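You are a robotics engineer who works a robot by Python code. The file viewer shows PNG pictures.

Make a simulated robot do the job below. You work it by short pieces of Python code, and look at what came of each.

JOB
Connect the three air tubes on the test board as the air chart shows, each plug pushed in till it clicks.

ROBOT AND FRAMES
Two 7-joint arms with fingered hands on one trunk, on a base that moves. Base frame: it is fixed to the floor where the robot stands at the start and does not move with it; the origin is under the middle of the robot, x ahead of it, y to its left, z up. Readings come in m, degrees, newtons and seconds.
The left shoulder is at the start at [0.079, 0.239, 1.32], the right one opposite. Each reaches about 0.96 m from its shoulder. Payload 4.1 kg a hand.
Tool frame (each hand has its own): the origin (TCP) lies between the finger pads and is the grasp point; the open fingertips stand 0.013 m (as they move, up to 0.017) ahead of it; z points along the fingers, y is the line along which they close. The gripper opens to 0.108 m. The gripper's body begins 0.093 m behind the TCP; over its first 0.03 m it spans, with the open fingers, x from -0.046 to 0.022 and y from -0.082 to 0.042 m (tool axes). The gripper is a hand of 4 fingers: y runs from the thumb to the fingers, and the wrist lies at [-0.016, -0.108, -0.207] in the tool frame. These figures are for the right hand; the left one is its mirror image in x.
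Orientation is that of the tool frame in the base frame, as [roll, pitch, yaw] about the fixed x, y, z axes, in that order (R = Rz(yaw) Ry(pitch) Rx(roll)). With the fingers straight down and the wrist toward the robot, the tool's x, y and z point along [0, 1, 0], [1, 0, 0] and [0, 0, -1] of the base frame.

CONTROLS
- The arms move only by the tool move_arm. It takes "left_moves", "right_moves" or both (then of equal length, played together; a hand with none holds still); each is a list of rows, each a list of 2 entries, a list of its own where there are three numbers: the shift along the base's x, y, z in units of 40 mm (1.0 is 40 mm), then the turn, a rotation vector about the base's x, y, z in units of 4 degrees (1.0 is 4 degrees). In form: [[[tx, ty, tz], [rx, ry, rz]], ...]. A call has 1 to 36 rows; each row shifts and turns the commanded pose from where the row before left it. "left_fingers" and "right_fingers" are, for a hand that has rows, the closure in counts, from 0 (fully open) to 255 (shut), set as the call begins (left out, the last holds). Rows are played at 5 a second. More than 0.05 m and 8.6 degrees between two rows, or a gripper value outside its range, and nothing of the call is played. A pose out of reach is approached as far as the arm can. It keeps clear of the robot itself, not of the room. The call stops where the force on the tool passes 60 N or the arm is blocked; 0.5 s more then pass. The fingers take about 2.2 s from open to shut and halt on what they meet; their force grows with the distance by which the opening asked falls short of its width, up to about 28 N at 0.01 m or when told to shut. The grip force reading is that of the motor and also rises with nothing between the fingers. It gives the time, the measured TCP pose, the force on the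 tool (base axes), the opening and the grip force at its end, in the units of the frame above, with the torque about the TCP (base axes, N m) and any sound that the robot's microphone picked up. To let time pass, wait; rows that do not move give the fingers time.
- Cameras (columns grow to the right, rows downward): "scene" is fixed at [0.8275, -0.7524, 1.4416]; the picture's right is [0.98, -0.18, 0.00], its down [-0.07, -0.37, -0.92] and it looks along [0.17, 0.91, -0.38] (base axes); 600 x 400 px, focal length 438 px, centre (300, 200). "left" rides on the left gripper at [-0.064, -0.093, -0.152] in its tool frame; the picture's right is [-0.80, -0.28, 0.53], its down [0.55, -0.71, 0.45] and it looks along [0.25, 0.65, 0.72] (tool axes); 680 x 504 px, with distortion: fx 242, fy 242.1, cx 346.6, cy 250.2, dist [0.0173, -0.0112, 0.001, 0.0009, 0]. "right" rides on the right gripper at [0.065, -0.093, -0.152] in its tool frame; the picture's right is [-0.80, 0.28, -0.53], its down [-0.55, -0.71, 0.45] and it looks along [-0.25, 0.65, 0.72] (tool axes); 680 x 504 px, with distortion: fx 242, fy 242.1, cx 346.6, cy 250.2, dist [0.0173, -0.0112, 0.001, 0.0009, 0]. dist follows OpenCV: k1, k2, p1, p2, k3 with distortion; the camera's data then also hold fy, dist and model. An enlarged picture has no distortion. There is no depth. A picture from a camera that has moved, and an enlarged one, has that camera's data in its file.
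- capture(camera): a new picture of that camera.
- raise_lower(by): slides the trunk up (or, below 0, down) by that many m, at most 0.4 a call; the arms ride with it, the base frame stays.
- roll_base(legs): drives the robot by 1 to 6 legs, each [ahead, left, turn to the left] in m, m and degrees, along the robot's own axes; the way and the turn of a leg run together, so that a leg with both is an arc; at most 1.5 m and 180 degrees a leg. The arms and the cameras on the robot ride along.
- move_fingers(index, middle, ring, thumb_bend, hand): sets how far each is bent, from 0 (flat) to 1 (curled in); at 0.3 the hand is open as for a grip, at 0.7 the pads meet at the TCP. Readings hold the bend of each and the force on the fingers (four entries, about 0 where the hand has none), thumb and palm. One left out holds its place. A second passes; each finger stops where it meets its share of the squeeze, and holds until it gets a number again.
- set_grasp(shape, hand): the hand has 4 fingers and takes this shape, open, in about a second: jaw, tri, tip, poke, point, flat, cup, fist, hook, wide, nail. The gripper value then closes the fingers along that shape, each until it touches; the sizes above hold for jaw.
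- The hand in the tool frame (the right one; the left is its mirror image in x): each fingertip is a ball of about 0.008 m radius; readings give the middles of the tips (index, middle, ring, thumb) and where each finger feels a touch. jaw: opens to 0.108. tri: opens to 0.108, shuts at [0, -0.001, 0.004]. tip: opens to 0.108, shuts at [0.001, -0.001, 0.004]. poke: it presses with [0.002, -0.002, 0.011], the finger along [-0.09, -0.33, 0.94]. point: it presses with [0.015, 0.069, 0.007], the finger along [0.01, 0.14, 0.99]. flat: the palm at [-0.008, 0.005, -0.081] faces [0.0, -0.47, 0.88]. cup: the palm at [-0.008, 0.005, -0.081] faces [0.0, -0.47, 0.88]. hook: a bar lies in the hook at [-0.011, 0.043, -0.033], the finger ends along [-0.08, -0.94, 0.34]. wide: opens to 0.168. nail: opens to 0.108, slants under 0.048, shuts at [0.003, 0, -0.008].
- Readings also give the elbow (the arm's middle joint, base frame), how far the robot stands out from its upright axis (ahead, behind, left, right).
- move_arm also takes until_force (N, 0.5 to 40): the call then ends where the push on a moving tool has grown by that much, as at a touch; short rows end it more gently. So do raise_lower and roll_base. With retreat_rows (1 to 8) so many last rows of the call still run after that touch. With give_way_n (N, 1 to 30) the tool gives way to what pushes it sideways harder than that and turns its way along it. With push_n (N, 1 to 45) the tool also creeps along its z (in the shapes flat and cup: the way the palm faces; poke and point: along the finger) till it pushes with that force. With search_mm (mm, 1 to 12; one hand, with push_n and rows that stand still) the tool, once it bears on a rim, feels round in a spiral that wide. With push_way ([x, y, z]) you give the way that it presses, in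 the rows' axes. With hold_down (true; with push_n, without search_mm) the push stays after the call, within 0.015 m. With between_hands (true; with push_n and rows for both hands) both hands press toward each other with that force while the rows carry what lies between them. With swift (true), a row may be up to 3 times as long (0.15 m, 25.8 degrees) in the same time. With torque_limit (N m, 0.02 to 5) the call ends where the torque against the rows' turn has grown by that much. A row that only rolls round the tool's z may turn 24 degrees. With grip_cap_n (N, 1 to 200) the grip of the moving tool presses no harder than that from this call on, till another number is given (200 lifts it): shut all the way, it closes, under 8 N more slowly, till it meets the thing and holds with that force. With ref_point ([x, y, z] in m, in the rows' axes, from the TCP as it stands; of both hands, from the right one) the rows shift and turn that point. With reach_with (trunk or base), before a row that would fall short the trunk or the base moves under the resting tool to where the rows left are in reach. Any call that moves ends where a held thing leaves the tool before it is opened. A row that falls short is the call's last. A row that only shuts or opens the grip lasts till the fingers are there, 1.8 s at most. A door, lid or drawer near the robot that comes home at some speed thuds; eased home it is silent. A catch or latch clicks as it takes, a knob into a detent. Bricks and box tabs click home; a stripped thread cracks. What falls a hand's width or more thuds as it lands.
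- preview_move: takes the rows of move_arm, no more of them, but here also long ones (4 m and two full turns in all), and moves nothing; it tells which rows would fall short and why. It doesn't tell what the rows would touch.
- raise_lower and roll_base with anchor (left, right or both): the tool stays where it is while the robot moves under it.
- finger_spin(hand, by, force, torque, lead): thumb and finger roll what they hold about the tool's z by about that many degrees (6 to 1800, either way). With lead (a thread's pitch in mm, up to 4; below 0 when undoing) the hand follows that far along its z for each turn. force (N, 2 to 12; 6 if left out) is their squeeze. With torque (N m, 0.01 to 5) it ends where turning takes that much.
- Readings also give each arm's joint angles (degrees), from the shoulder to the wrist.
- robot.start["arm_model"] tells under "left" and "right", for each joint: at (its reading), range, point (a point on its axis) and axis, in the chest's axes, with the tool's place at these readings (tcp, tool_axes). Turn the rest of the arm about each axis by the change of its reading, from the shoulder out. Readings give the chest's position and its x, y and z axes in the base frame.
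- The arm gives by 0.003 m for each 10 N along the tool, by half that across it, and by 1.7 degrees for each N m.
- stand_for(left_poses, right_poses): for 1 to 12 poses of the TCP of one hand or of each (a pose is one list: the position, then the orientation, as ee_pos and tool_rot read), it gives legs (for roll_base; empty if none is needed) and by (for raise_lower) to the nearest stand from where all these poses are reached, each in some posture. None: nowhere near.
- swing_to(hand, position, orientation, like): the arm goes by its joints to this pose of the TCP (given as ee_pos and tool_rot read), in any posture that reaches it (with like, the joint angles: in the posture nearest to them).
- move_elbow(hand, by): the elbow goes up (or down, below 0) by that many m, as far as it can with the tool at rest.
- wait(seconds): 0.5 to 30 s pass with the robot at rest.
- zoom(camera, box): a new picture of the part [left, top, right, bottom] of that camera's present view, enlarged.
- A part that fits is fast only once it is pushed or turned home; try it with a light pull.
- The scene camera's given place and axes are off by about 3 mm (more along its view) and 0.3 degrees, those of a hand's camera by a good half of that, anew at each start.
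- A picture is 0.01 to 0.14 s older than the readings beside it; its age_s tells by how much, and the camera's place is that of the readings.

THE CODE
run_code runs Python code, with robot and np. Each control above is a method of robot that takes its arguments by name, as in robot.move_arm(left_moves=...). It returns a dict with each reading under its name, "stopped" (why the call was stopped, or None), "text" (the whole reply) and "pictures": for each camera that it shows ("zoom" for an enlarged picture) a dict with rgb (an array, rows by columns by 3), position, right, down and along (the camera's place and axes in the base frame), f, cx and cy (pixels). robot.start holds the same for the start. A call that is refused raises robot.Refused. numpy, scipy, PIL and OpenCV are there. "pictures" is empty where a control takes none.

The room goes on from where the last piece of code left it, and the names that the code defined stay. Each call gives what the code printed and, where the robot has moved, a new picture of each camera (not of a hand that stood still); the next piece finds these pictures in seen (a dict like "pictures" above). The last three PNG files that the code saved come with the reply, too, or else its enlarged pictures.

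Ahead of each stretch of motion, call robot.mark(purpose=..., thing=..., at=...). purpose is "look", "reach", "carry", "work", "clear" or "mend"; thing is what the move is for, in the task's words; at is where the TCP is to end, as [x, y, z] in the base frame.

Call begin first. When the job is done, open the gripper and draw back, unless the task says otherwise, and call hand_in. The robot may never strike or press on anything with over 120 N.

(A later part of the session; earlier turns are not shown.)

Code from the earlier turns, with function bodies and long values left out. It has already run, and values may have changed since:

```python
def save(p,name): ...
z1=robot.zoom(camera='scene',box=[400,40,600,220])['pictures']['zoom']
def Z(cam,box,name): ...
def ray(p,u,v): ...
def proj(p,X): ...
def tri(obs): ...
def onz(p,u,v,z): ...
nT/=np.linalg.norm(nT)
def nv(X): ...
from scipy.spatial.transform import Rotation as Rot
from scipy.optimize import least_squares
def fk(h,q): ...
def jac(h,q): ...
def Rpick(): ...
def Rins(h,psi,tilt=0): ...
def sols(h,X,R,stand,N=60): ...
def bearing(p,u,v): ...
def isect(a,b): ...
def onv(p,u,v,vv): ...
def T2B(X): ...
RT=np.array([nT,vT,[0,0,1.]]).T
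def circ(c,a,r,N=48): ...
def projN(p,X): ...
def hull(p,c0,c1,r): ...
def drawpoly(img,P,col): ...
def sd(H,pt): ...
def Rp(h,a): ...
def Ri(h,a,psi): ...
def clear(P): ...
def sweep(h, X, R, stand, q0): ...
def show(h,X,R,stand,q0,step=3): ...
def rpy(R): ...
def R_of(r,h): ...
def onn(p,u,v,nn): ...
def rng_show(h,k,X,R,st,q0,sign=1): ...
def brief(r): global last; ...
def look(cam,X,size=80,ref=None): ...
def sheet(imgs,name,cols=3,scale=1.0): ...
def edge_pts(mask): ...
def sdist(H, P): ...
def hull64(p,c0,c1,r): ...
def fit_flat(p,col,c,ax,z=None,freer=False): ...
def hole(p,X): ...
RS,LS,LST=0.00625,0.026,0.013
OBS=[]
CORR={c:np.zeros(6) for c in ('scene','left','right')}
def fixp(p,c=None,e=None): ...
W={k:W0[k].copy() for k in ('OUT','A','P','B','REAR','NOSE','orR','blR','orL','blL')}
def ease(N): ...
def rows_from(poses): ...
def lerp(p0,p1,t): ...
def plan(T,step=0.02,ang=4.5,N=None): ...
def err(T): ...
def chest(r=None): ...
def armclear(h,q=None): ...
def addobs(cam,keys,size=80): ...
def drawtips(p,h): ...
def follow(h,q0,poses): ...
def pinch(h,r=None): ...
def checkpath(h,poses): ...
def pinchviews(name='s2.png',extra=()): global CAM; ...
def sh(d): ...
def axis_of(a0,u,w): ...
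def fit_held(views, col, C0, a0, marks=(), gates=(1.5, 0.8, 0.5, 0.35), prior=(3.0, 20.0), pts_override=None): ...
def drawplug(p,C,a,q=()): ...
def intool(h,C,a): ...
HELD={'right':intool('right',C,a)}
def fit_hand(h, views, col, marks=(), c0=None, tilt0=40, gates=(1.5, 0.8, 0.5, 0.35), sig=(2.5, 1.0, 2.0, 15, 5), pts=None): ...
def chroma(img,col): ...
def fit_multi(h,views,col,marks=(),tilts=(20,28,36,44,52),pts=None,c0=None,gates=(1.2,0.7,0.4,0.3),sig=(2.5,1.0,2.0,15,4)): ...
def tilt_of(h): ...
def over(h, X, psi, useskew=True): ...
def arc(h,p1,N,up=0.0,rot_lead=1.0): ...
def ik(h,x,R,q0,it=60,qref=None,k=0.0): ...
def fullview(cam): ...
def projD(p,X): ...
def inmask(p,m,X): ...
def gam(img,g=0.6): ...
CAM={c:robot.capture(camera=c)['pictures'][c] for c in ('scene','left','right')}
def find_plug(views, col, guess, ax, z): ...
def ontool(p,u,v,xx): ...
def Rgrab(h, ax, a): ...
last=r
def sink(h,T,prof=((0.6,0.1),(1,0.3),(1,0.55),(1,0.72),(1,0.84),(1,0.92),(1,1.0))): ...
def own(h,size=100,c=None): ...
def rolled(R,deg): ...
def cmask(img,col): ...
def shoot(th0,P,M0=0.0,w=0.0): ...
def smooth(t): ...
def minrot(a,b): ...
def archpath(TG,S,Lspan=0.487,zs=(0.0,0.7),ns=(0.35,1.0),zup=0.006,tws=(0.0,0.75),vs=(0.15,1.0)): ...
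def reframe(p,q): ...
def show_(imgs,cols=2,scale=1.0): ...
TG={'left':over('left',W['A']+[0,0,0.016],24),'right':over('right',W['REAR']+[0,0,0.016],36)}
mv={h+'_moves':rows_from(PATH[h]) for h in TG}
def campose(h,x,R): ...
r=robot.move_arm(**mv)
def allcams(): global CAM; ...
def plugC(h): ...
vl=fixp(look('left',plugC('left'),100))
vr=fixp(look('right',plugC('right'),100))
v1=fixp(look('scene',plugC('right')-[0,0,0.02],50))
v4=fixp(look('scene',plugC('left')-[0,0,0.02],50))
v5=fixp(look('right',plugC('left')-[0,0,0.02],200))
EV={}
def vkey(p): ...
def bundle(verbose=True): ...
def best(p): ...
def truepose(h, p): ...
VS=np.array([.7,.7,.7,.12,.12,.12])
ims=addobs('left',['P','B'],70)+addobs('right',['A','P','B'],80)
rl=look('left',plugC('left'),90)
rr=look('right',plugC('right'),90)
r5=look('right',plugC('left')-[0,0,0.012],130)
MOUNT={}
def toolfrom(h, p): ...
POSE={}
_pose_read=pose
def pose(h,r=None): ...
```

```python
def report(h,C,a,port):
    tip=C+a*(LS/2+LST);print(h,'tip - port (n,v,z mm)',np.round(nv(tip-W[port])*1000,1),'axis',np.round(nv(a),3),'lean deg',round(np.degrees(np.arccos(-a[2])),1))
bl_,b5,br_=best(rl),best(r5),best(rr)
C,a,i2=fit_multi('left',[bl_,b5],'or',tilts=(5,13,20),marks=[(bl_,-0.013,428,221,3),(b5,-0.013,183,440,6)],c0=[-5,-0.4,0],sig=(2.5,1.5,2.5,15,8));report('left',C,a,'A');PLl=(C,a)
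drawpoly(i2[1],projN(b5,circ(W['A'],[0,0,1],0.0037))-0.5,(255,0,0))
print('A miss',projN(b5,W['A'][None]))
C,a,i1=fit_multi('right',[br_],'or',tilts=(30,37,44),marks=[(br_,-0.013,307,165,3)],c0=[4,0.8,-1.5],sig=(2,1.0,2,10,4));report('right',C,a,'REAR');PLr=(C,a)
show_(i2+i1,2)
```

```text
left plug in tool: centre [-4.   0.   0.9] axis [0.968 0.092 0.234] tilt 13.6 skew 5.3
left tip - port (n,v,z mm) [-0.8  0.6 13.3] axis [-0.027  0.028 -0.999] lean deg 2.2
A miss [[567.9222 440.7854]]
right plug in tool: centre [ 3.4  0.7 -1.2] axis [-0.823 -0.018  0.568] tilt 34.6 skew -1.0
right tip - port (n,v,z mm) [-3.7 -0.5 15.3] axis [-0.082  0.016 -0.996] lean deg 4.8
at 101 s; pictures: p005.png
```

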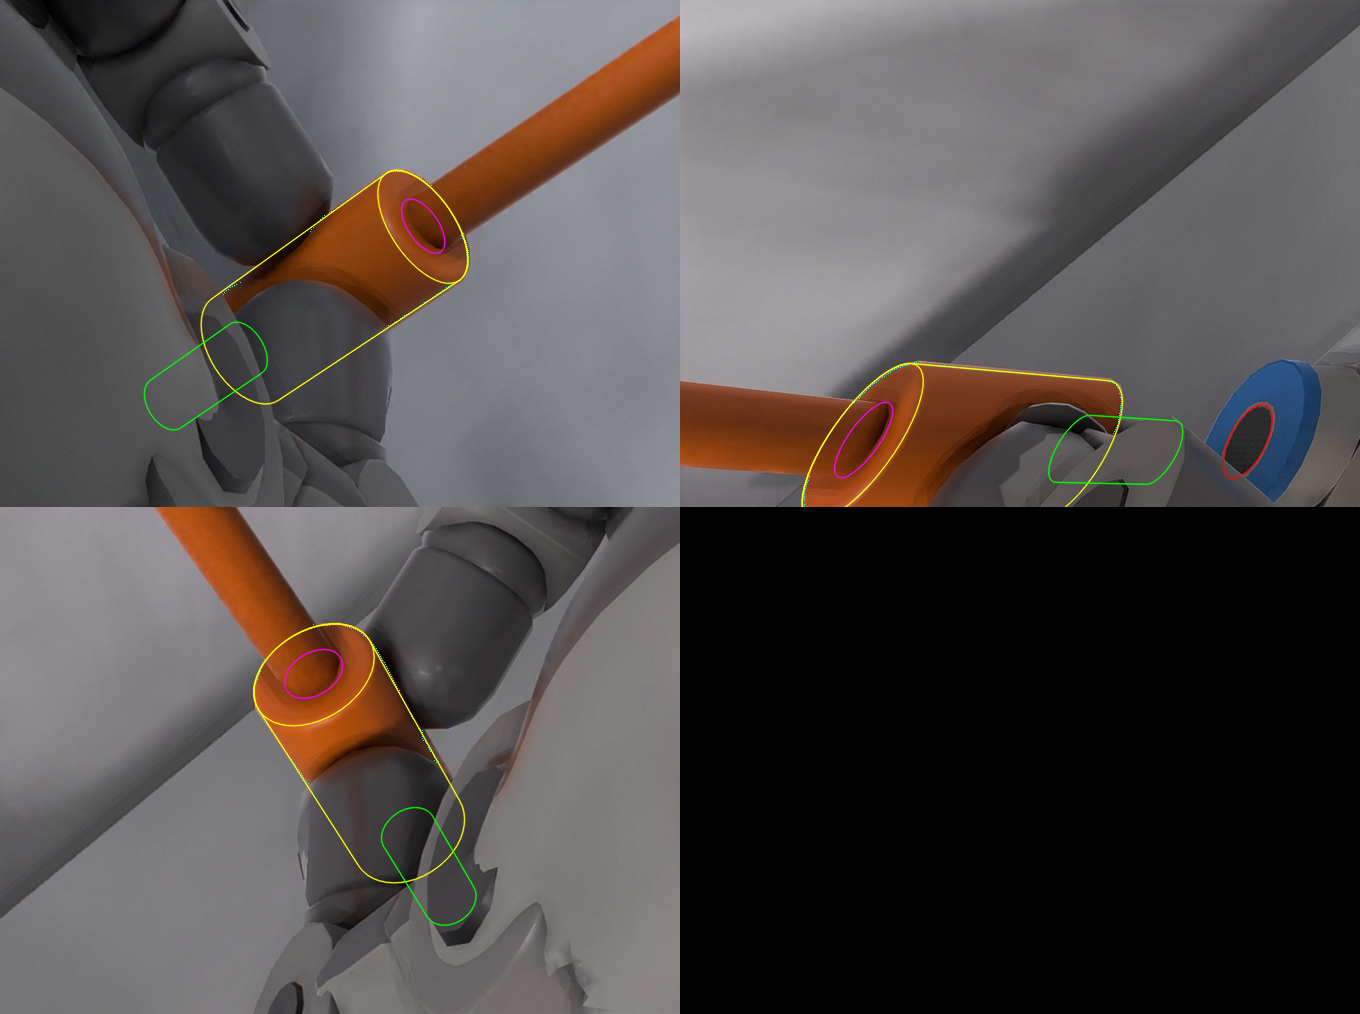

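```python
def aim(h,C,a,port,dz,gain=1.0):
    # tool pose that stands the plug (now at C, a) upright with its tip dz over the port
    x,R=pose(h);tip=C+a*(LS/2+LST);dR=Rot.from_rotvec(gain*Rot.from_matrix(minrot(a,np.array([0,0,-1.]))).as_rotvec()).as_matrix()
    return W[port]+[0,0,dz]+dR@(x-tip),dR@R
def descend(h,C,a,port,zs,gain=1.0):
    p0=pose(h);h0=(C+a*(LS/2+LST)-W[port])[2];ps=[p0]
    for i,z in enumerate(zs):
        p1=aim(h,C,a,port,z,gain);f=min(1,(i+1)/2);q=lerp(p0,p1,f);ps.append((np.r_[q[0][:2],p1[0][2]],q[1]))
    return rows_from(ps)
def depth(h,port):
    x,R=pose(h);c,d=HELD[h];tip=x+R@(c+d*(LS/2+LST));print(h,'tip - port',np.round(nv(tip-W[port])*1000,1))
robot.mark(purpose='work',thing='orange tube plug into port A',at=[float(v) for v in aim('left',*PLl,'A',-0.013)[0]])
r=robot.move_arm(left_moves=descend('left',*PLl,'A',[0.010,0.006,0.003,0.001,-0.001,-0.003,-0.005,-0.007,-0.009,-0.011]),until_force=2.5);brief(r);depth('left','A')
allcams();rl=look('left',plugC('left'),90);r5=look('right',W['A']+[0,0,0.012],130)
show_([gam(rl['rgb']),gam(r5['rgb'])])
```

```text
t 102.1 stopped: stopped in row 3 (left hand): the held thing left the tool; the commanded pose is now the measured one | base [0.5742, 0.1381, 11.4] chest z 1.3185
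  left nv [1.3867 0.1126 0.9473] q [26.0, 2.2, -27.5, 65.4, -59.4, -44.5, 166.5] elb [0.856 0.25  0.984]
     F [-0.3, 0.5, -0.9] T [-0.02, 0.02, -0.02] w 0.0 gf 18.2 ff [0.0, 0.1, 0.0, 0.0, 0.1, 0.0] tips [-0.0042, 0.006, -0.0086] [-0.0022, -0.0069, -0.0087]
  right nv [ 1.3849 -0.0697  0.9487] q [79.6, 34.2, -100.2, 79.9, -159.7, 57.7, -4.9] elb [ 1.051 -0.307  1.287]
     F [-0.1, -0.2, 0.3] T [0.01, 0.01, 0.02] w 0.0034 gf 12.1 ff [0.1, 0.1, 0.0, 0.1, 0.0, 0.0] tips [0.0042, 0.0063, -0.0101] [0.0035, -0.0051, -0.0107]
  + left joints allow a turn about the tool's z of : [10.0, -60.0]
  + stopped in row 3 (left hand) : the held thing left the tool; the commanded pose is now the measured one
left tip - port [ 1.7  0.3 10.7]
at 103 s; pictures: scene, right, left, p006.png
```

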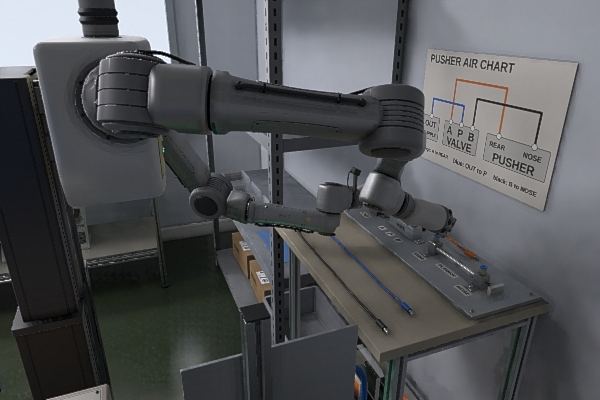

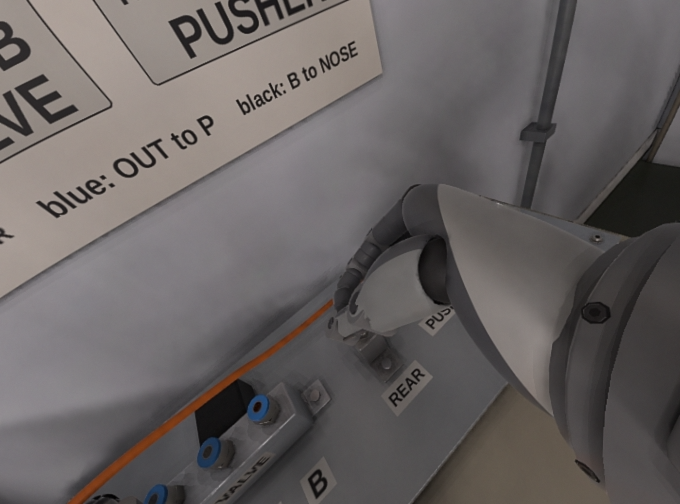

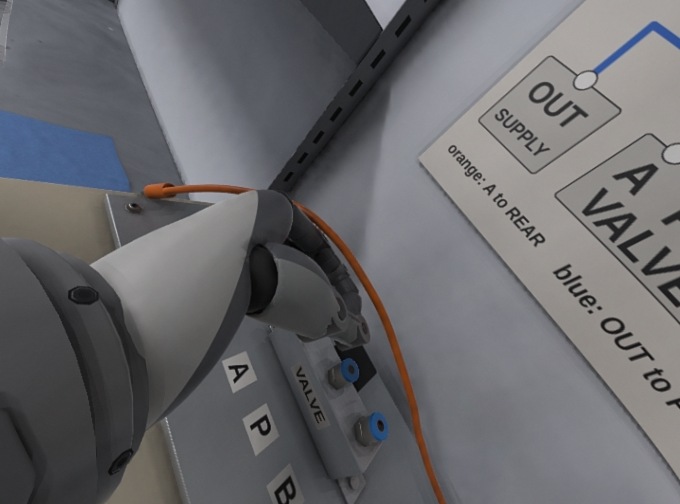

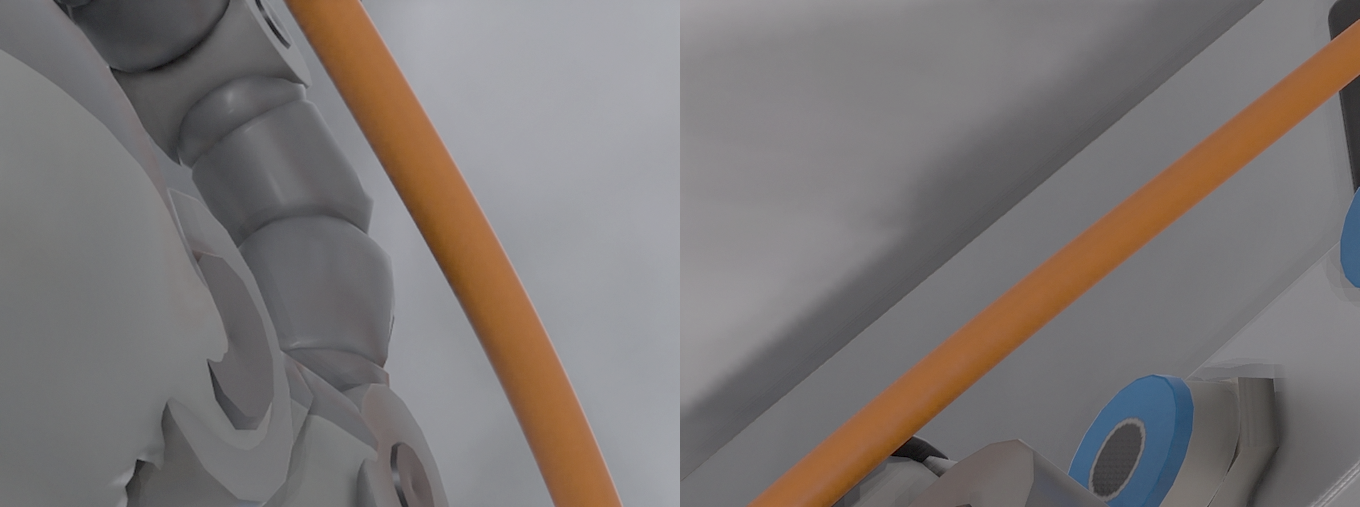

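```python
r=robot.wait(seconds=1.0);brief(r);allcams()
a1=Z('left',[90,130,330,300],'q1.png');a2=Z('scene',[400,205,520,285],'q2.png')
a3=Z('left',[250,150,600,504],'q3.png')
```

```text
t 104.8 stopped: None | base [0.5742, 0.1381, 11.4] chest z 1.3185
  left nv [1.3867 0.1125 0.9473] q [26.0, 2.2, -27.5, 65.4, -59.4, -44.5, 166.5] elb [0.856 0.25  0.984]
     F [0.7, 0.2, 0.3] T [-0.05, 0.0, -0.02] w 0.0 gf 28.1 ff [0.1, 0.1, 0.1, 0.0, 0.0, 0.0] tips [-0.0035, 0.0046, -0.0085] [-0.0027, -0.0052, -0.0095]
  right nv [ 1.385  -0.0698  0.9486] q [79.6, 34.2, -100.2, 79.9, -159.7, 57.7, -4.9] elb [ 1.051 -0.307  1.287]
     F [-0.1, 0.9, 1.1] T [0.02, 0.04, 0.0] w 0.0 gf 28.1 ff [0.0, 0.1, 0.0, 0.0, 0.0, 0.0] tips [0.0043, 0.0051, -0.0075] [0.0023, -0.0036, -0.0104]
  + left_mean force : [0.16, 0.1, 0.02]
  + right_mean force : [-0.11, 0.04, -0.2]
at 105 s; pictures: scene, q1.png, q2.png, q3.png
```

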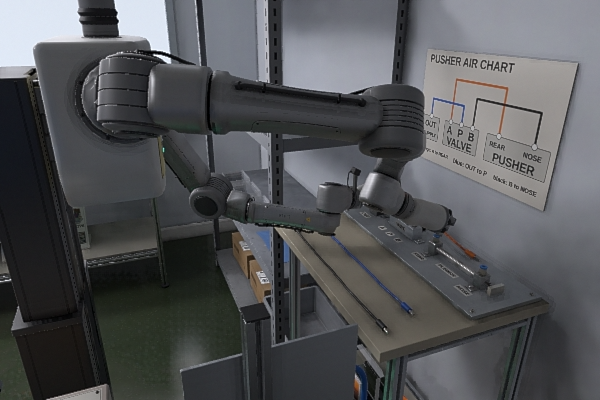

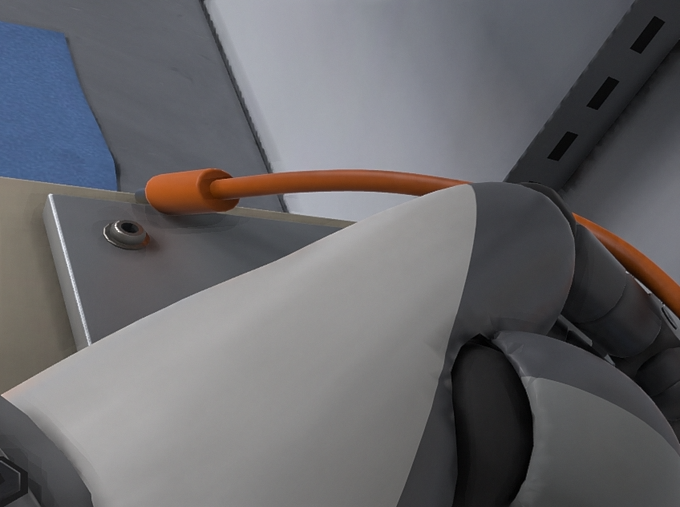

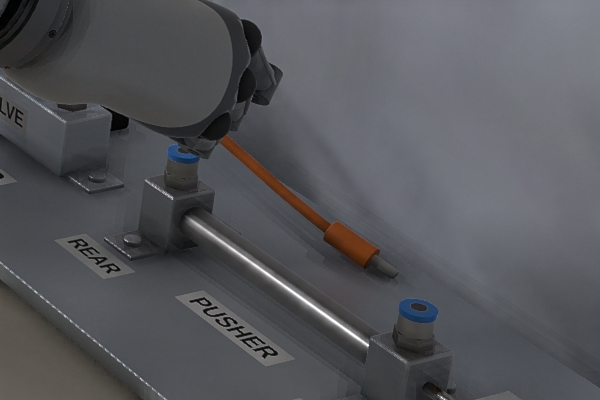

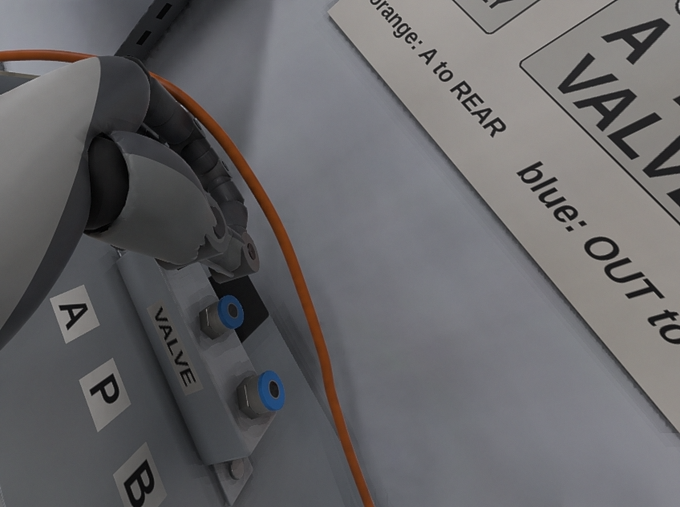

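```python
ims=addobs('left',['P','B'],70)+addobs('right',['P','B'],80);bundle(False)
def fullbest(cam):
    p=dict(CAM[cam]);p['cam']=cam;return best(p)
a2['cam']='scene';a1['cam']='left';a3['cam']='left'
vs=[best(a2),fullbest('left'),fullbest('right')]
G=np.stack(np.meshgrid(np.arange(1.28,1.51,0.0015),np.arange(-0.2,0.32,0.02),np.arange(0.85,1.05,0.0015),indexing='ij'),-1).reshape(-1,3)
GB=G@RT.T
M=[inmask(p,chroma(p['rgb'],'or')>0.25,GB) for p in vs]
for name,sel in (('L+R',M[1]&M[2]),('S+L',M[0]&M[1]),('S+R',M[0]&M[2])):
    Gs=G[sel];print(name)
    for v in np.unique(Gs[:,1]):
        g=Gs[Gs[:,1]==v];print('  ',round(v,2),len(g),np.round(np.median(g,0),3),np.round(np.ptp(g,axis=0),3))
b1=best(a1);b2=best(a2)
for z in (0.862,0.868,0.874): print('L',nv(onz(b1,190,191,z)),nv(onz(b1,140,197,z)),nv(onz(b1,215,187,z)))
print('board left edge',nv(onz(b1,50,195,0.86)),nv(onz(b1,330,222,0.86)),'table edge',nv(onz(b1,5,178,0.849)))
for z in (0.863,0.87,0.877): print('R',nv(onz(b2,352,245,z)),nv(onz(b2,395,274,z)))
q1=look('left',onz(b1,185,191,0.868),60);q2=look('scene',onz(b2,360,250,0.872),36)
show_([gam(q1['rgb']),gam(q2['rgb'])])
```

```text
left P miss px [19.4 -6.8]
left B miss px [20.9 -8.3]
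right P miss px [9.5 2. ]
right B miss px [8.3 1.4]
L+R
   -0.06 23 [ 1.441 -0.06   0.89 ] [0.015 0.    0.013]
   -0.04 29 [ 1.433 -0.04   0.899] [0.018 0.    0.015]
   -0.02 30 [ 1.427 -0.02   0.908] [0.018 0.    0.015]
   -0.0 29 [ 1.421 -0.     0.919] [0.017 0.    0.013]
   0.02 28 [1.414 0.02  0.931] [0.017 0.    0.013]
   0.04 32 [1.408 0.04  0.941] [0.018 0.    0.013]
   0.06 34 [1.4  0.06 0.95] [0.021 0.    0.016]
   0.08 34 [1.393 0.08  0.96 ] [0.023 0.    0.018]
   0.1 41 [1.387 0.1   0.967] [0.024 0.    0.018]
   0.12 6 [1.391 0.12  0.963] [0.005 0.    0.004]
S+L
   -0.1 4 [ 1.492 -0.1    0.851] [0.003 0.    0.001]
   -0.08 8 [ 1.477 -0.08   0.86 ] [0.03  0.    0.021]
   -0.06 35 [ 1.445 -0.06   0.887] [0.023 0.    0.018]
   -0.04 18 [ 1.443 -0.04   0.893] [0.017 0.    0.012]
S+R
   -0.06 74 [ 1.441 -0.06   0.889] [0.039 0.    0.039]
   -0.04 25 [ 1.444 -0.04   0.889] [0.018 0.    0.018]
L [1.3214 0.2914 0.862 ] [1.3072 0.2858 0.862 ] [1.3293 0.2949 0.862 ]
L [1.3186 0.2851 0.868 ] [1.3049 0.2797 0.868 ] [1.3262 0.2886 0.868 ]
L [1.3157 0.2789 0.874 ] [1.3025 0.2736 0.874 ] [1.3231 0.2822 0.874 ]
board left edge [1.2869 0.2842 0.86  ] [1.3654 0.2868 0.86  ] table edge [1.2812 0.2999 0.849 ]
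R [ 1.4662 -0.1154  0.863 ] [ 1.4655 -0.1478  0.863 ]
R [ 1.4565 -0.1249  0.87  ] [ 1.4559 -0.1569  0.87  ]
R [ 1.4468 -0.1344  0.877 ] [ 1.4462 -0.166   0.877 ]
at 105 s; pictures: p007.png
```

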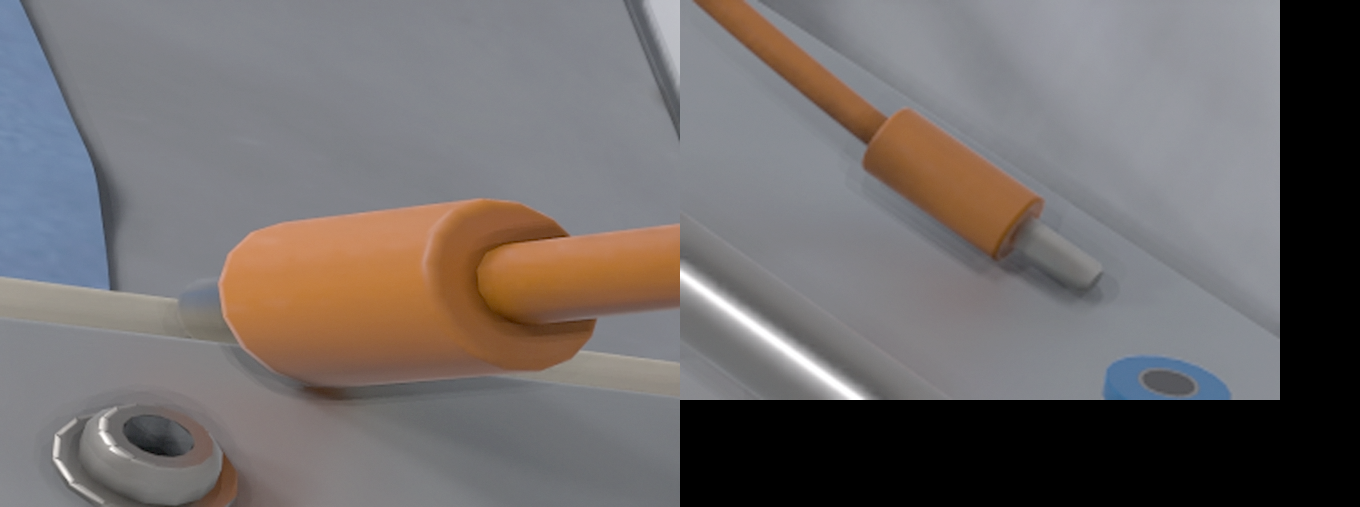

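```python
ZB=0.8595
def fit_resting(views,col,tipmark,rearmark,zs,marks=(),pts=None,gates=(1.0,0.6,0.4)):
    # plug with its stem tip on the surface zs: unknown x, y, yaw, pitch
    p=views[0];tip=onz(p,*tipmark,zs+0.003)
    def un(v):
        a=np.array([np.cos(v[3])*np.cos(v[2]),np.cos(v[3])*np.sin(v[2]),-np.sin(v[3])])
        t=np.array([v[0]/1000,v[1]/1000,zs+0.0026*np.cos(v[3])]);return t-a*(LS/2+LST),a
    def mres(v):
        C,a=un(v);o=list(projN(p,(C+a*0.026)[None])[0]-tipmark)+list(projN(p,(C-a*0.013)[None])[0]-rearmark)
        for q,d,u,w,sg in marks:o+=list((projN(q,(C+a*d)[None])[0]-[u,w])*2/sg)
        return np.array(o)/2
    d=tip-onz(p,*rearmark,zs+0.012);v=least_squares(mres,[tip[0]*1000,tip[1]*1000,np.arctan2(d[1],d[0]),0.25]).x
    Ps=[edge_pts(cmask(q['rgb'],col)) for q in views] if pts is None else pts
    pxs=[q['f']/((tip-q['position'])@q['along'])/1000 for q in views]
    Hs=lambda v:[hull64(q,un(v)[0]-un(v)[1]*LS/2,un(v)[0]+un(v)[1]*LS/2,RS) for q in views]
    for g in gates:
        Q=[P[np.abs(sdist(H,P))<g*px] if len(P) else P for H,P,px in zip(Hs(v),Ps,pxs)]
        v=least_squares(lambda v:np.concatenate([sdist(H,q)/px/0.15/np.sqrt(3*px) for H,q,px in zip(Hs(v),Q,pxs) if len(q)]+[mres(v)]),v,loss='soft_l1').x
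    C,a=un(v);print('plug',nv(C),'axis',np.round(nv(a),3),'pitch',round(np.degrees(v[3]),1))
    return C,a,[drawplug(q,C,a,k) for q,k in zip(views,Q)]
bq=best(q2)
CR,aR,ims=fit_resting([bq],'or',np.array([412,276]),np.array([207,138]),ZB)
show_(ims,1)
print('board back edge',nv(onz(bq,200,65,ZB)),nv(onz(bq,590,330,ZB)))
print('wall from chart corner',nv(tri([(best(dict(z1,cam='scene')),192,255),(fullbest('left'),416,160)])[0]),nv(tri([(best(dict(z1,cam='scene')),474,381),(fullbest('right'),382,73)])[0]))
```

```text
plug [ 1.4606 -0.1208  0.8668] axis [ 0.213 -0.96  -0.184] pitch 10.6
board back edge [ 1.4882 -0.073   0.8595] [ 1.4849 -0.1671  0.8595]
wall from chart corner [1.5139 0.2209 1.0378] [ 1.5112 -0.2606  1.0396]
at 105 s; pictures: p008.png
```

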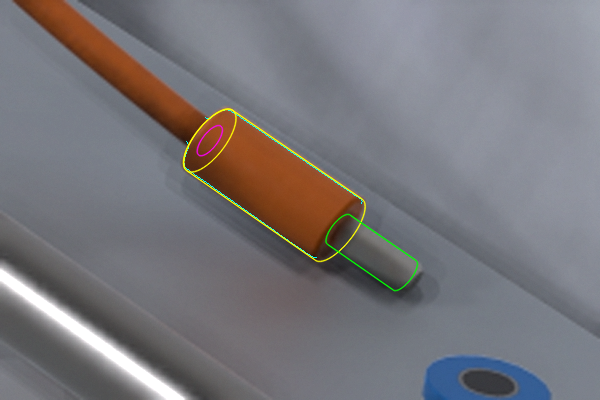

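```python
aR=T2B([0.17,-0.96,-0.24]);aR/=np.linalg.norm(aR);CR=T2B([1.458,-0.123,0.8685])
for a_ in (40,48):
    R=Rgrab('right',aR,a_);PT=np.array([0.0005,-0.0005,0.0037])
    T={'right':(CR+[0,0,0.03]-R@PT,R)};T2={'right':(CR-R@PT,R)}
    PATH={'right':arc('right',T['right'],20,0.035)}
    qs=checkpath('right',PATH['right']+[T2['right']]);print(np.round(qs[::4]))
    c,Rc=chest();P=fk('right',qs[-1])[2]@Rc.T+c;print('elbow',nv(P[3]),'wrist',nv(P[5]),'cam',nv(T2['right'][0]+R@[0.065,-0.093,-0.152]))
    mv={'right_moves':rows_from(PATH['right']+[T2['right']])};print(robot.preview_move(**mv)['text'][:250])
```

```text
short right 0.0031 [  74.    6.  -79.    2. -122.   36. -168.]
right end q [  74.    6.  -79.    2. -122.   36. -168.] min clear (0.079, 'wall')
[[  80.   34. -100.   80. -160.   58.   -5.]
 [  85.   34. -105.   76. -151.   51.  -20.]
 [  91.   32. -114.   67. -134.   41.  -49.]
 [  92.   26. -120.   52. -113.   35.  -91.]
 [  86.   19. -118.   34. -100.   37. -131.]
 [  80.   12. -114.   16.  -95.   38. -157.]]
elbow [ 1.0384 -0.1357  1.2097] wrist [ 1.3324 -0.0669  1.0698] cam [ 1.3448 -0.0145  0.9798]
right hand would fall short: row 21 (row 21: joint 4 at its end (1 is at the shoulder); short by 0.016 m and 0.0 degrees; another posture of the arm reaches the last pose; with reach_with the robot looks for a place from which the rows are in reach)

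   short right 0.0213 [  69.    8.  -54.   19. -164.   49. -158.]
right end q [  69.    8.  -54.   19. -164.   49. -158.] min clear (0.083, 'wall')
[[  80.   34. -100.   80. -160.   58.   -5.]
 [  85.   34. -105.   76. -150.   52.  -21.]
 [  91.   31. -114.   66. -133.   44.  -52.]
 [  92.   24. -119.   51. -115.   41.  -93.]
 [  86.   15. -118.   31. -106.   42. -130.]
 [  79.    5. -114.    8. -101.   42. -158.]]
elbow [ 1.0383 -0.165   1.1959] wrist [ 1.3156 -0.0402  1.0524] cam [ 1.3424 -0.0005  0.9611]
right hand would fall short: row 21 (row 21: joint 4 at its end (1 is at the shoulder); short by 0.03 m and 0.0 degrees; another posture of the arm reaches the last pose; with reach_with the robot looks for a place from which the rows are in reach)
r
at 105 s; pictures: scene
```

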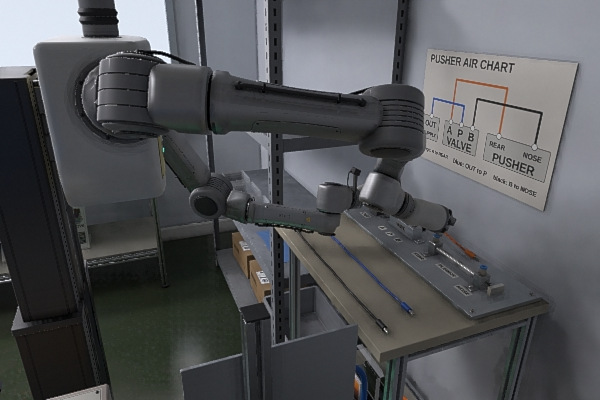

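```python
def follow2(h,q0,poses,dc):
    c,Rc=chest();x0=fk(h,last[h+'_joint angles'])[0];dx=x0-Rc.T@(pose(h)[0]-c);q=np.array(q0,float);out=[];es=[]
    for (x,R),d in zip(poses,dc):
        q,e,P=ik(h,Rc.T@(x-c-d)+dx,Rc.T@R,q,it=25);out.append((q,clear((P@Rc.T+c+d)@RT)));es.append(e)
    return out,max(es)
R=Rgrab('right',aR,45);T={'right':(CR+[0,0,0.03]-R@PT,R)};T2={'right':(CR-R@PT,R)}
PA=arc('right',T['right'],20,0.035)+[T2['right']]
HR=HELD['right'];HELD['right']=(np.array([0.0005,0,0.0037]),np.array([-np.cos(np.radians(45)),0,np.sin(np.radians(45))]))
pin=over('right',W['REAR']+[0,0,0.02],15);HELD['right']=HR
PB=[lerp(T['right'],pin,t) for t in np.linspace(0,1,15)]
for dn,dz in ((0.06,0),(0.08,0),(0,-0.09),(0.04,-0.04),(0.05,-0.05)):
    d=dn*nT+np.array([0,0,dz]);ramp=[d*t for t in np.linspace(0,1,6)]
    oL,eL=follow2('left',last['left_joint angles'],[pose('left')]*6,ramp)
    oR,eR=follow2('right',last['right_joint angles'],[pose('right')]*6+PA+PB,ramp+[d]*(len(PA)+len(PB)))
    print(dn,dz,'L',np.round(oL[-1][0]),oL[-1][1],round(eL,4),'| R grasp',np.round(oR[5+len(PA)][0]),'ins',np.round(oR[-1][0]),round(eR,4),min(o[1] for o in oR))
```

```text
0.06 0 L [ 17.   2. -29.  78. -59. -48. 161.] (0.074, 'table') 0.0 | R grasp [  87.   14. -127.   41. -109.   42. -126.] ins [  92.   23. -114.   81. -133.   77.    8.] 0.0 (0.082, 'wall')
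0.08 0 L [ 14.   2. -30.  82. -60. -49. 159.] (0.074, 'table') 0.0 | R grasp [  89.   15. -129.   49. -112.   43. -119.] ins [  92.   25. -113.   85. -135.   80.   10.] 0.0 (0.082, 'wall')
0 -0.09 L [ 28.   1. -25.  79. -47. -53. 148.] (0.055, 'table') 0.0 | R grasp [  88.   16. -115.   28. -102.   45. -149.] ins [ 100.   26. -113.   74. -125.   71.   -4.] 0.0 (0.082, 'wall')
0.04 -0.04 L [ 21.   2. -28.  80. -54. -50. 154.] (0.067, 'table') 0.0 | R grasp [  88.   16. -123.   40. -106.   43. -133.] ins [  96.   25. -114.   80. -130.   75.    4.] 0.0 (0.082, 'wall')
0.05 -0.05 L [ 20.   2. -28.  84. -53. -52. 151.] (0.061, 'table') 0.0 | R grasp [  91.   18. -124.   45. -108.   44. -129.] ins [  97.   27. -113.   83. -130.   77.    4.] 0.0 (0.082, 'wall')
at 105 s; pictures: none, as the robot has not moved
```

```python
robot.mark(purpose='mend',thing='orange tube, right plug',at=[float(v) for v in T2['right'][0]])
r=robot.roll_base(legs=[[0.07,0,0]],anchor='both');brief(r)
r=robot.set_grasp(shape='tip',hand='right');brief(r)
allcams();q2=look('scene',CR,36);show_([gam(q2['rgb'])],1)
```

```text
t 107.5 stopped: None | base [0.6416, 0.1528, 11.5] chest z 1.3183
  left nv [1.3861 0.1124 0.9474] q [15.8, 2.4, -29.8, 79.6, -59.8, -48.2, 160.6] elb [0.861 0.256 0.957]
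     F [0.6, 0.4, 0.1] T [0.01, -0.03, -0.02] w 0.0 gf 27.3 ff [0.0, 0.0, 0.0, 0.1, 0.0, 0.0] tips [-0.0035, 0.0046, -0.0085] [-0.0027, -0.0052, -0.0095]
  right nv [ 1.3843 -0.0698  0.9477] q [78.7, 37.9, -100.6, 95.4, -163.5, 68.9, 0.2] elb [ 1.114 -0.334  1.292]
     F [0.4, -0.1, 0.9] T [-0.01, -0.03, -0.04] w 0.0 gf 27.6 ff [0.0, 0.0, 0.0, 0.0, 0.2, 0.0] tips [0.0043, 0.0051, -0.0075] [0.0023, -0.0036, -0.0104]
t 108.4 stopped: None | base [0.6415, 0.1528, 11.5] chest z 1.3183
  left nv [1.3861 0.1125 0.9473] q [15.8, 2.4, -29.8, 79.6, -59.8, -48.2, 160.6] elb [0.862 0.255 0.957]
     F [-0.3, 0.4, 0.5] T [0.0, -0.01, -0.03] w 0.0 gf 28.4 ff [0.0, 0.0, 0.1, 0.0, 0.1, 0.0] tips [-0.0035, 0.0046, -0.0085] [-0.0027, -0.0052, -0.0095]
  right nv [ 1.3845 -0.0699  0.9477] q [78.7, 37.9, -100.6, 95.4, -163.5, 68.9, 0.2] elb [ 1.114 -0.334  1.292]
     F [-0.4, -0.5, -0.6] T [0.03, -0.01, -0.01] w 0.1025 gf 0.0 ff [0.0, 0.0, 0.0, 0.1, 0.0, 0.0] tips [0.0002, 0.0528, 0.0045] [-0.0072, -0.0556, 0.0028]
at 108 s; pictures: scene, right, p009.png
```

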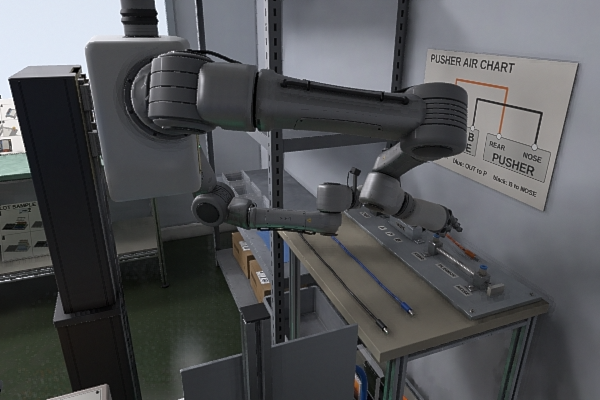

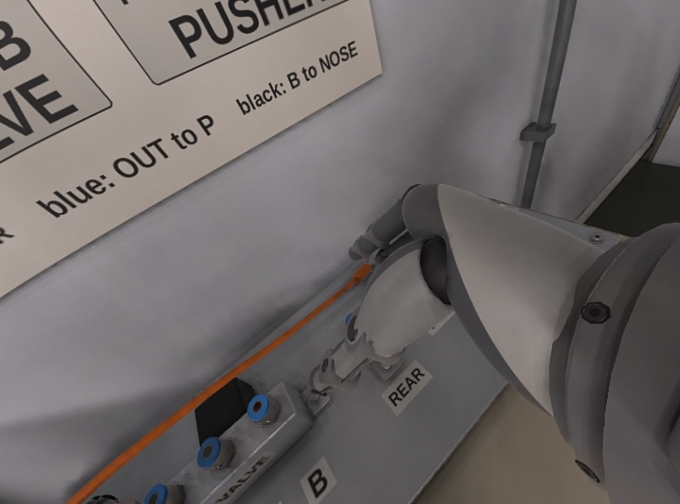

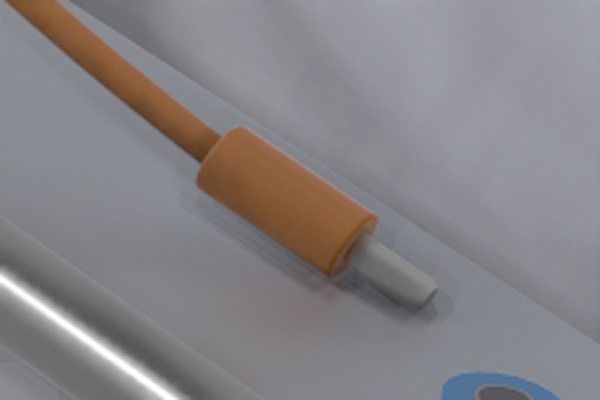

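```python
ims=addobs('right',['P','B'],80);bundle(False)
q3=look('right',CR,60);bq=best(q2);bq3=best(q3)
C,a,ims=fit_held([bq,bq3],'or',CR,aR,marks=[(bq,0.026,428,295,2),(bq,-0.013,222,156,3)],gates=(1.0,0.6,0.4),prior=(6,20))
print(nv(C),nv(a),'pitch',np.degrees(np.arcsin(-a[2])),'tip',nv(C+0.026*a))
show_(ims)
```

```text
right P miss px [6.6 2.2]
right B miss px [6.2 1.9]
[ 1.4577 -0.1236  0.8684] [ 0.3109 -0.921  -0.2348] pitch 13.578771429270578 tip [ 1.4658 -0.1476  0.8623]
at 108 s; pictures: p010.png
```

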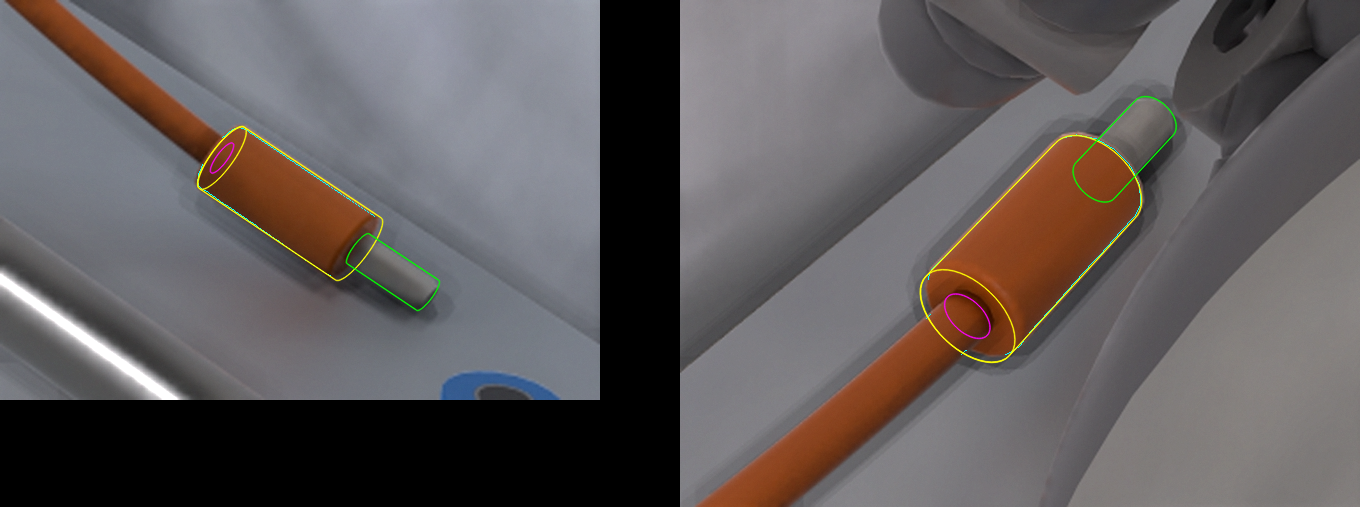

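```python
LS,LST=0.025,0.0135
CR,aR=C,a
R=Rgrab('right',aR,48);PT=np.array([0.0003,-0.0004,0.0037])
T={'right':(CR-0.002*aR+[0,0,0.024]-R@PT,R)}
PATH={'right':arc('right',T['right'],22,0.035)}
qs=checkpath('right',PATH['right'])
mv={'right_moves':rows_from(PATH['right'])};pr=robot.preview_move(**mv)['text'];print(pr[:200]);print(max(np.linalg.norm(x[1]) for x in mv['right_moves']))
if pr.startswith('every row'):
    r=robot.move_arm(**mv,right_fingers=205);brief(r);err(T)
    allcams();q2=look('scene',CR+[0,0,0.012],45);q3=look('right',CR+[0,0,0.01],100)
    POSE['right']=(last,toolfrom('right',q3))
    C,a,ims=fit_held([best(q2),best(q3)],'or',CR,aR,gates=(1.5,1.0,0.6,0.4),prior=(4,10))
    print(nv(C),nv(a));show_(ims+[gam(drawtips(q2,'right')),gam(drawtips(q3,'right'))])
```

```text
right end q [  93.   16. -133.   53. -114.   38. -120.] min clear (0.092, 'wall')
every row is in reach
right fingertips at the last pose, as now bent (base frame): [[1.5, 0.191, 0.894], [1.437, 0.184, 0.946], [1.44, 0.174, 0.963], [1.407, 0.132, 0.899]]
1.6408386718476513
t 113.3 stopped: None | base [0.6416, 0.1528, 11.5] chest z 1.3134
  left nv [1.3862 0.1129 0.9472] q [15.8, 2.3, -29.8, 80.3, -59.3, -48.6, 159.8] elb [0.862 0.258 0.952]
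     F [0.3, 0.5, 1.2] T [0.01, 0.01, -0.02] w 0.0 gf 27.7 ff [0.1, 0.0, 0.0, 0.0, 0.0, 0.1] tips [-0.0035, 0.0046, -0.0085] [-0.0027, -0.0052, -0.0095]
  right nv [ 1.4566 -0.1189  0.8961] q [91.2, 18.8, -126.1, 54.4, -119.5, 42.0, -121.9] elb [ 1.135 -0.195  1.323]
     F [0.6, -0.6, -0.2] T [0.01, -0.04, 0.02] w 0.0207 gf 0.0 ff [0.0, 0.1, 0.1, 0.0, 0.0, 0.1] tips [0.0008, 0.0175, 0.0042] [-0.001, -0.0186, 0.0027]
  + right joints allow a turn about the tool's z of : [60.0, -20.0]
  err right [-0.3  1.  -0. ] mm [0.09 0.12 0.05] deg
[ 1.4568 -0.1231  0.8693] [ 0.338  -0.8964 -0.2866]
at 113 s; pictures: scene, right, p011.png
```

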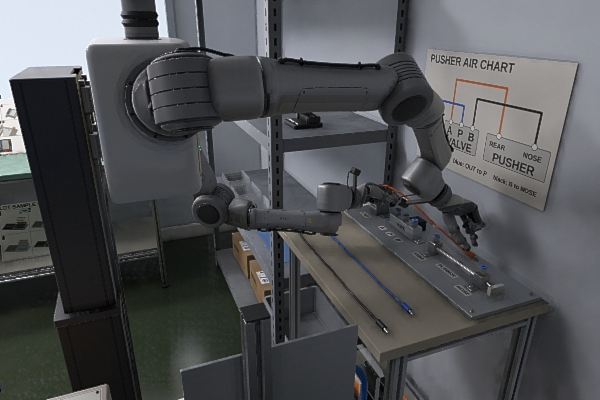

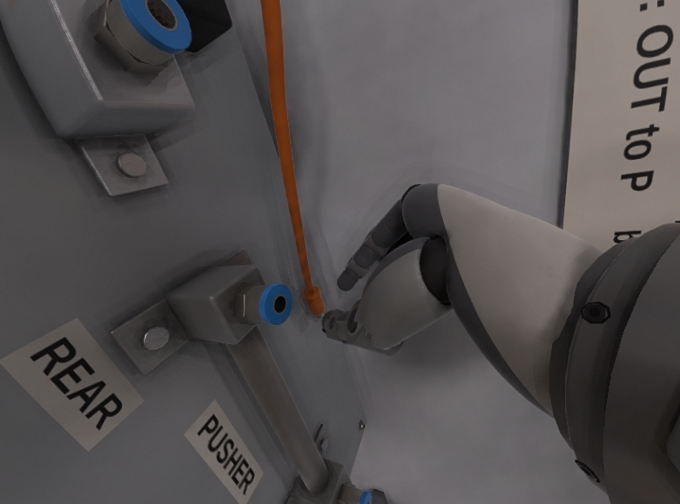

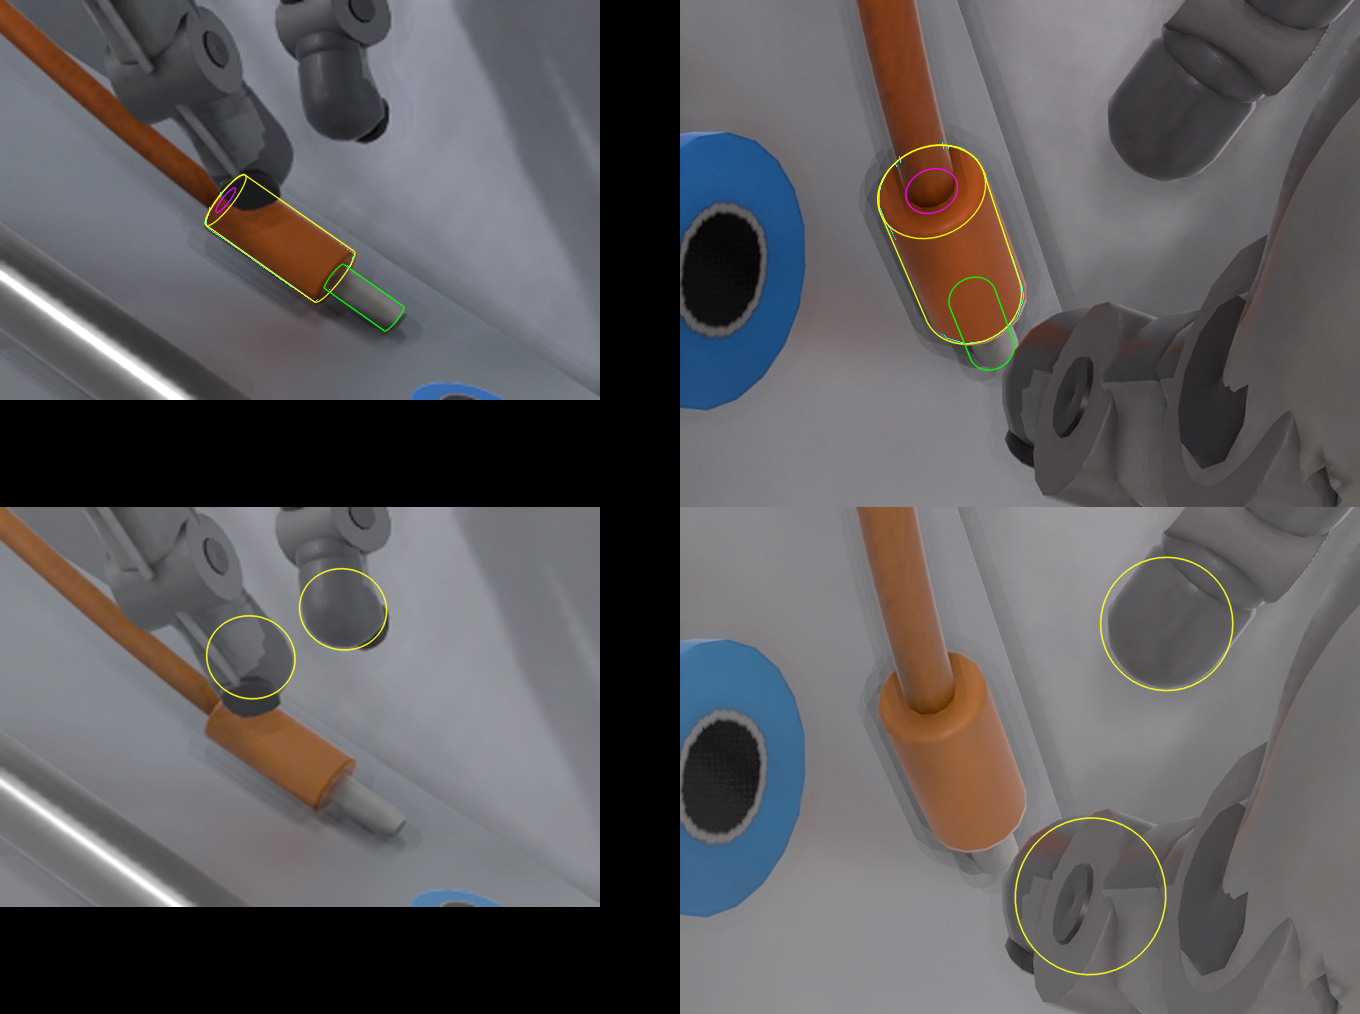

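```python
ims=addobs('right',['REAR','B'],110);bundle()
POSE['right']=(last,toolfrom('right',q3))
C,a,ims=fit_held([best(q2),best(q3)],'or',CR,aR,gates=(1.5,1.0,0.6,0.4),prior=(4,10));print(nv(C),nv(a))
CR=(C+CR)/2;aR=(a+aR)/np.linalg.norm(a+aR)
PT=np.array([0.0002,-0.0004,0.004])
def offset(h,C,a,pt=None):
    x,R=pose(h);d=x+R@(PT if pt is None else pt)-C;y=R[:,1]-a*(a@R[:,1]);y/=np.linalg.norm(y);o=R[:,2]-a*(a@R[:,2])-y*(y@R[:,2]);o/=np.linalg.norm(o)
    print(h,'pinch from plug centre: along stem %.1f, across %.1f, deeper %.1f mm'%(d@a*1000,d@y*1000,d@o*1000))
R=Rgrab('right',aR,48)
T={'right':(CR-0.002*aR-[0,0,0.001]-R@PT,R)}
r=robot.move_arm(right_moves=sink('right',T),until_force=3.5);brief(r);err(T)
allcams();q2=look('scene',CR+[0,0,0.005],40);q3=look('right',CR,90)
ims=addobs('right',['REAR'],140);bundle(False);POSE['right']=(last,toolfrom('right',q3));offset('right',CR,aR)
show_([gam(drawtips(q2,'right')),gam(q3['rgb'])])
```

```text
right REAR miss px [9.7 7.8]
right B no hole
rms 0.35355596869384576 max 1.787363662039452
scene [ 1.09  0.06  3.59 -0.09  0.04 -0.05]
left [-0.61 -1.59 -0.9   0.16 -0.03  0.09]
right [-0.58  0.73 -0.42  0.05  0.07  0.05]
OUT [1.387  0.2152 0.9286] [1.1 0.9 0.8]
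A [1.3867 0.1122 0.9144] [1.  0.6 0.7]
P [1.3865 0.0701 0.9144] [1.  0.5 0.7]
B [1.3863 0.028  0.9144] [1.  0.5 0.7]
REAR [ 1.3864 -0.0698  0.9124] [1.1 0.6 0.7]
NOSE [ 1.3859 -0.2398  0.9124] [1.2 0.6 0.7]
[ 1.4572 -0.1228  0.8688] [ 0.3416 -0.8957 -0.2846]
t 115.2 stopped: None | base [0.6416, 0.1528, 11.5] chest z 1.3134
  left nv [1.3862 0.1129 0.9472] q [15.8, 2.3, -29.8, 80.3, -59.3, -48.6, 159.8] elb [0.862 0.258 0.952]
     F [0.4, -0.5, 0.6] T [0.0, 0.02, 0.02] w 0.0 gf 27.5 ff [0.0, 0.0, 0.0, 0.1, 0.0, 0.0] tips [-0.0035, 0.0046, -0.0085] [-0.0027, -0.0052, -0.0095]
  right nv [ 1.4566 -0.1192  0.8738] q [88.7, 18.1, -125.9, 51.9, -120.4, 39.6, -121.9] elb [ 1.135 -0.193  1.303]
     F [-0.6, -0.3, 0.1] T [-0.01, -0.01, 0.04] w 0.0207 gf 0.1 ff [0.0, 0.0, 0.0, 0.0, 0.1, 0.1] tips [0.0008, 0.0175, 0.0042] [-0.001, -0.0186, 0.0027]
  + right joints allow a turn about the tool's z of : [60.0, -10.0]
  err right [0.1 0.2 2.2] mm [-0.14  0.22 -0.16] deg
right REAR miss px [-3.7 -3.6]
right pinch from plug centre: along stem -3.1, across -1.0, deeper -0.4 mm
at 115 s; pictures: scene, right, p012.png
```

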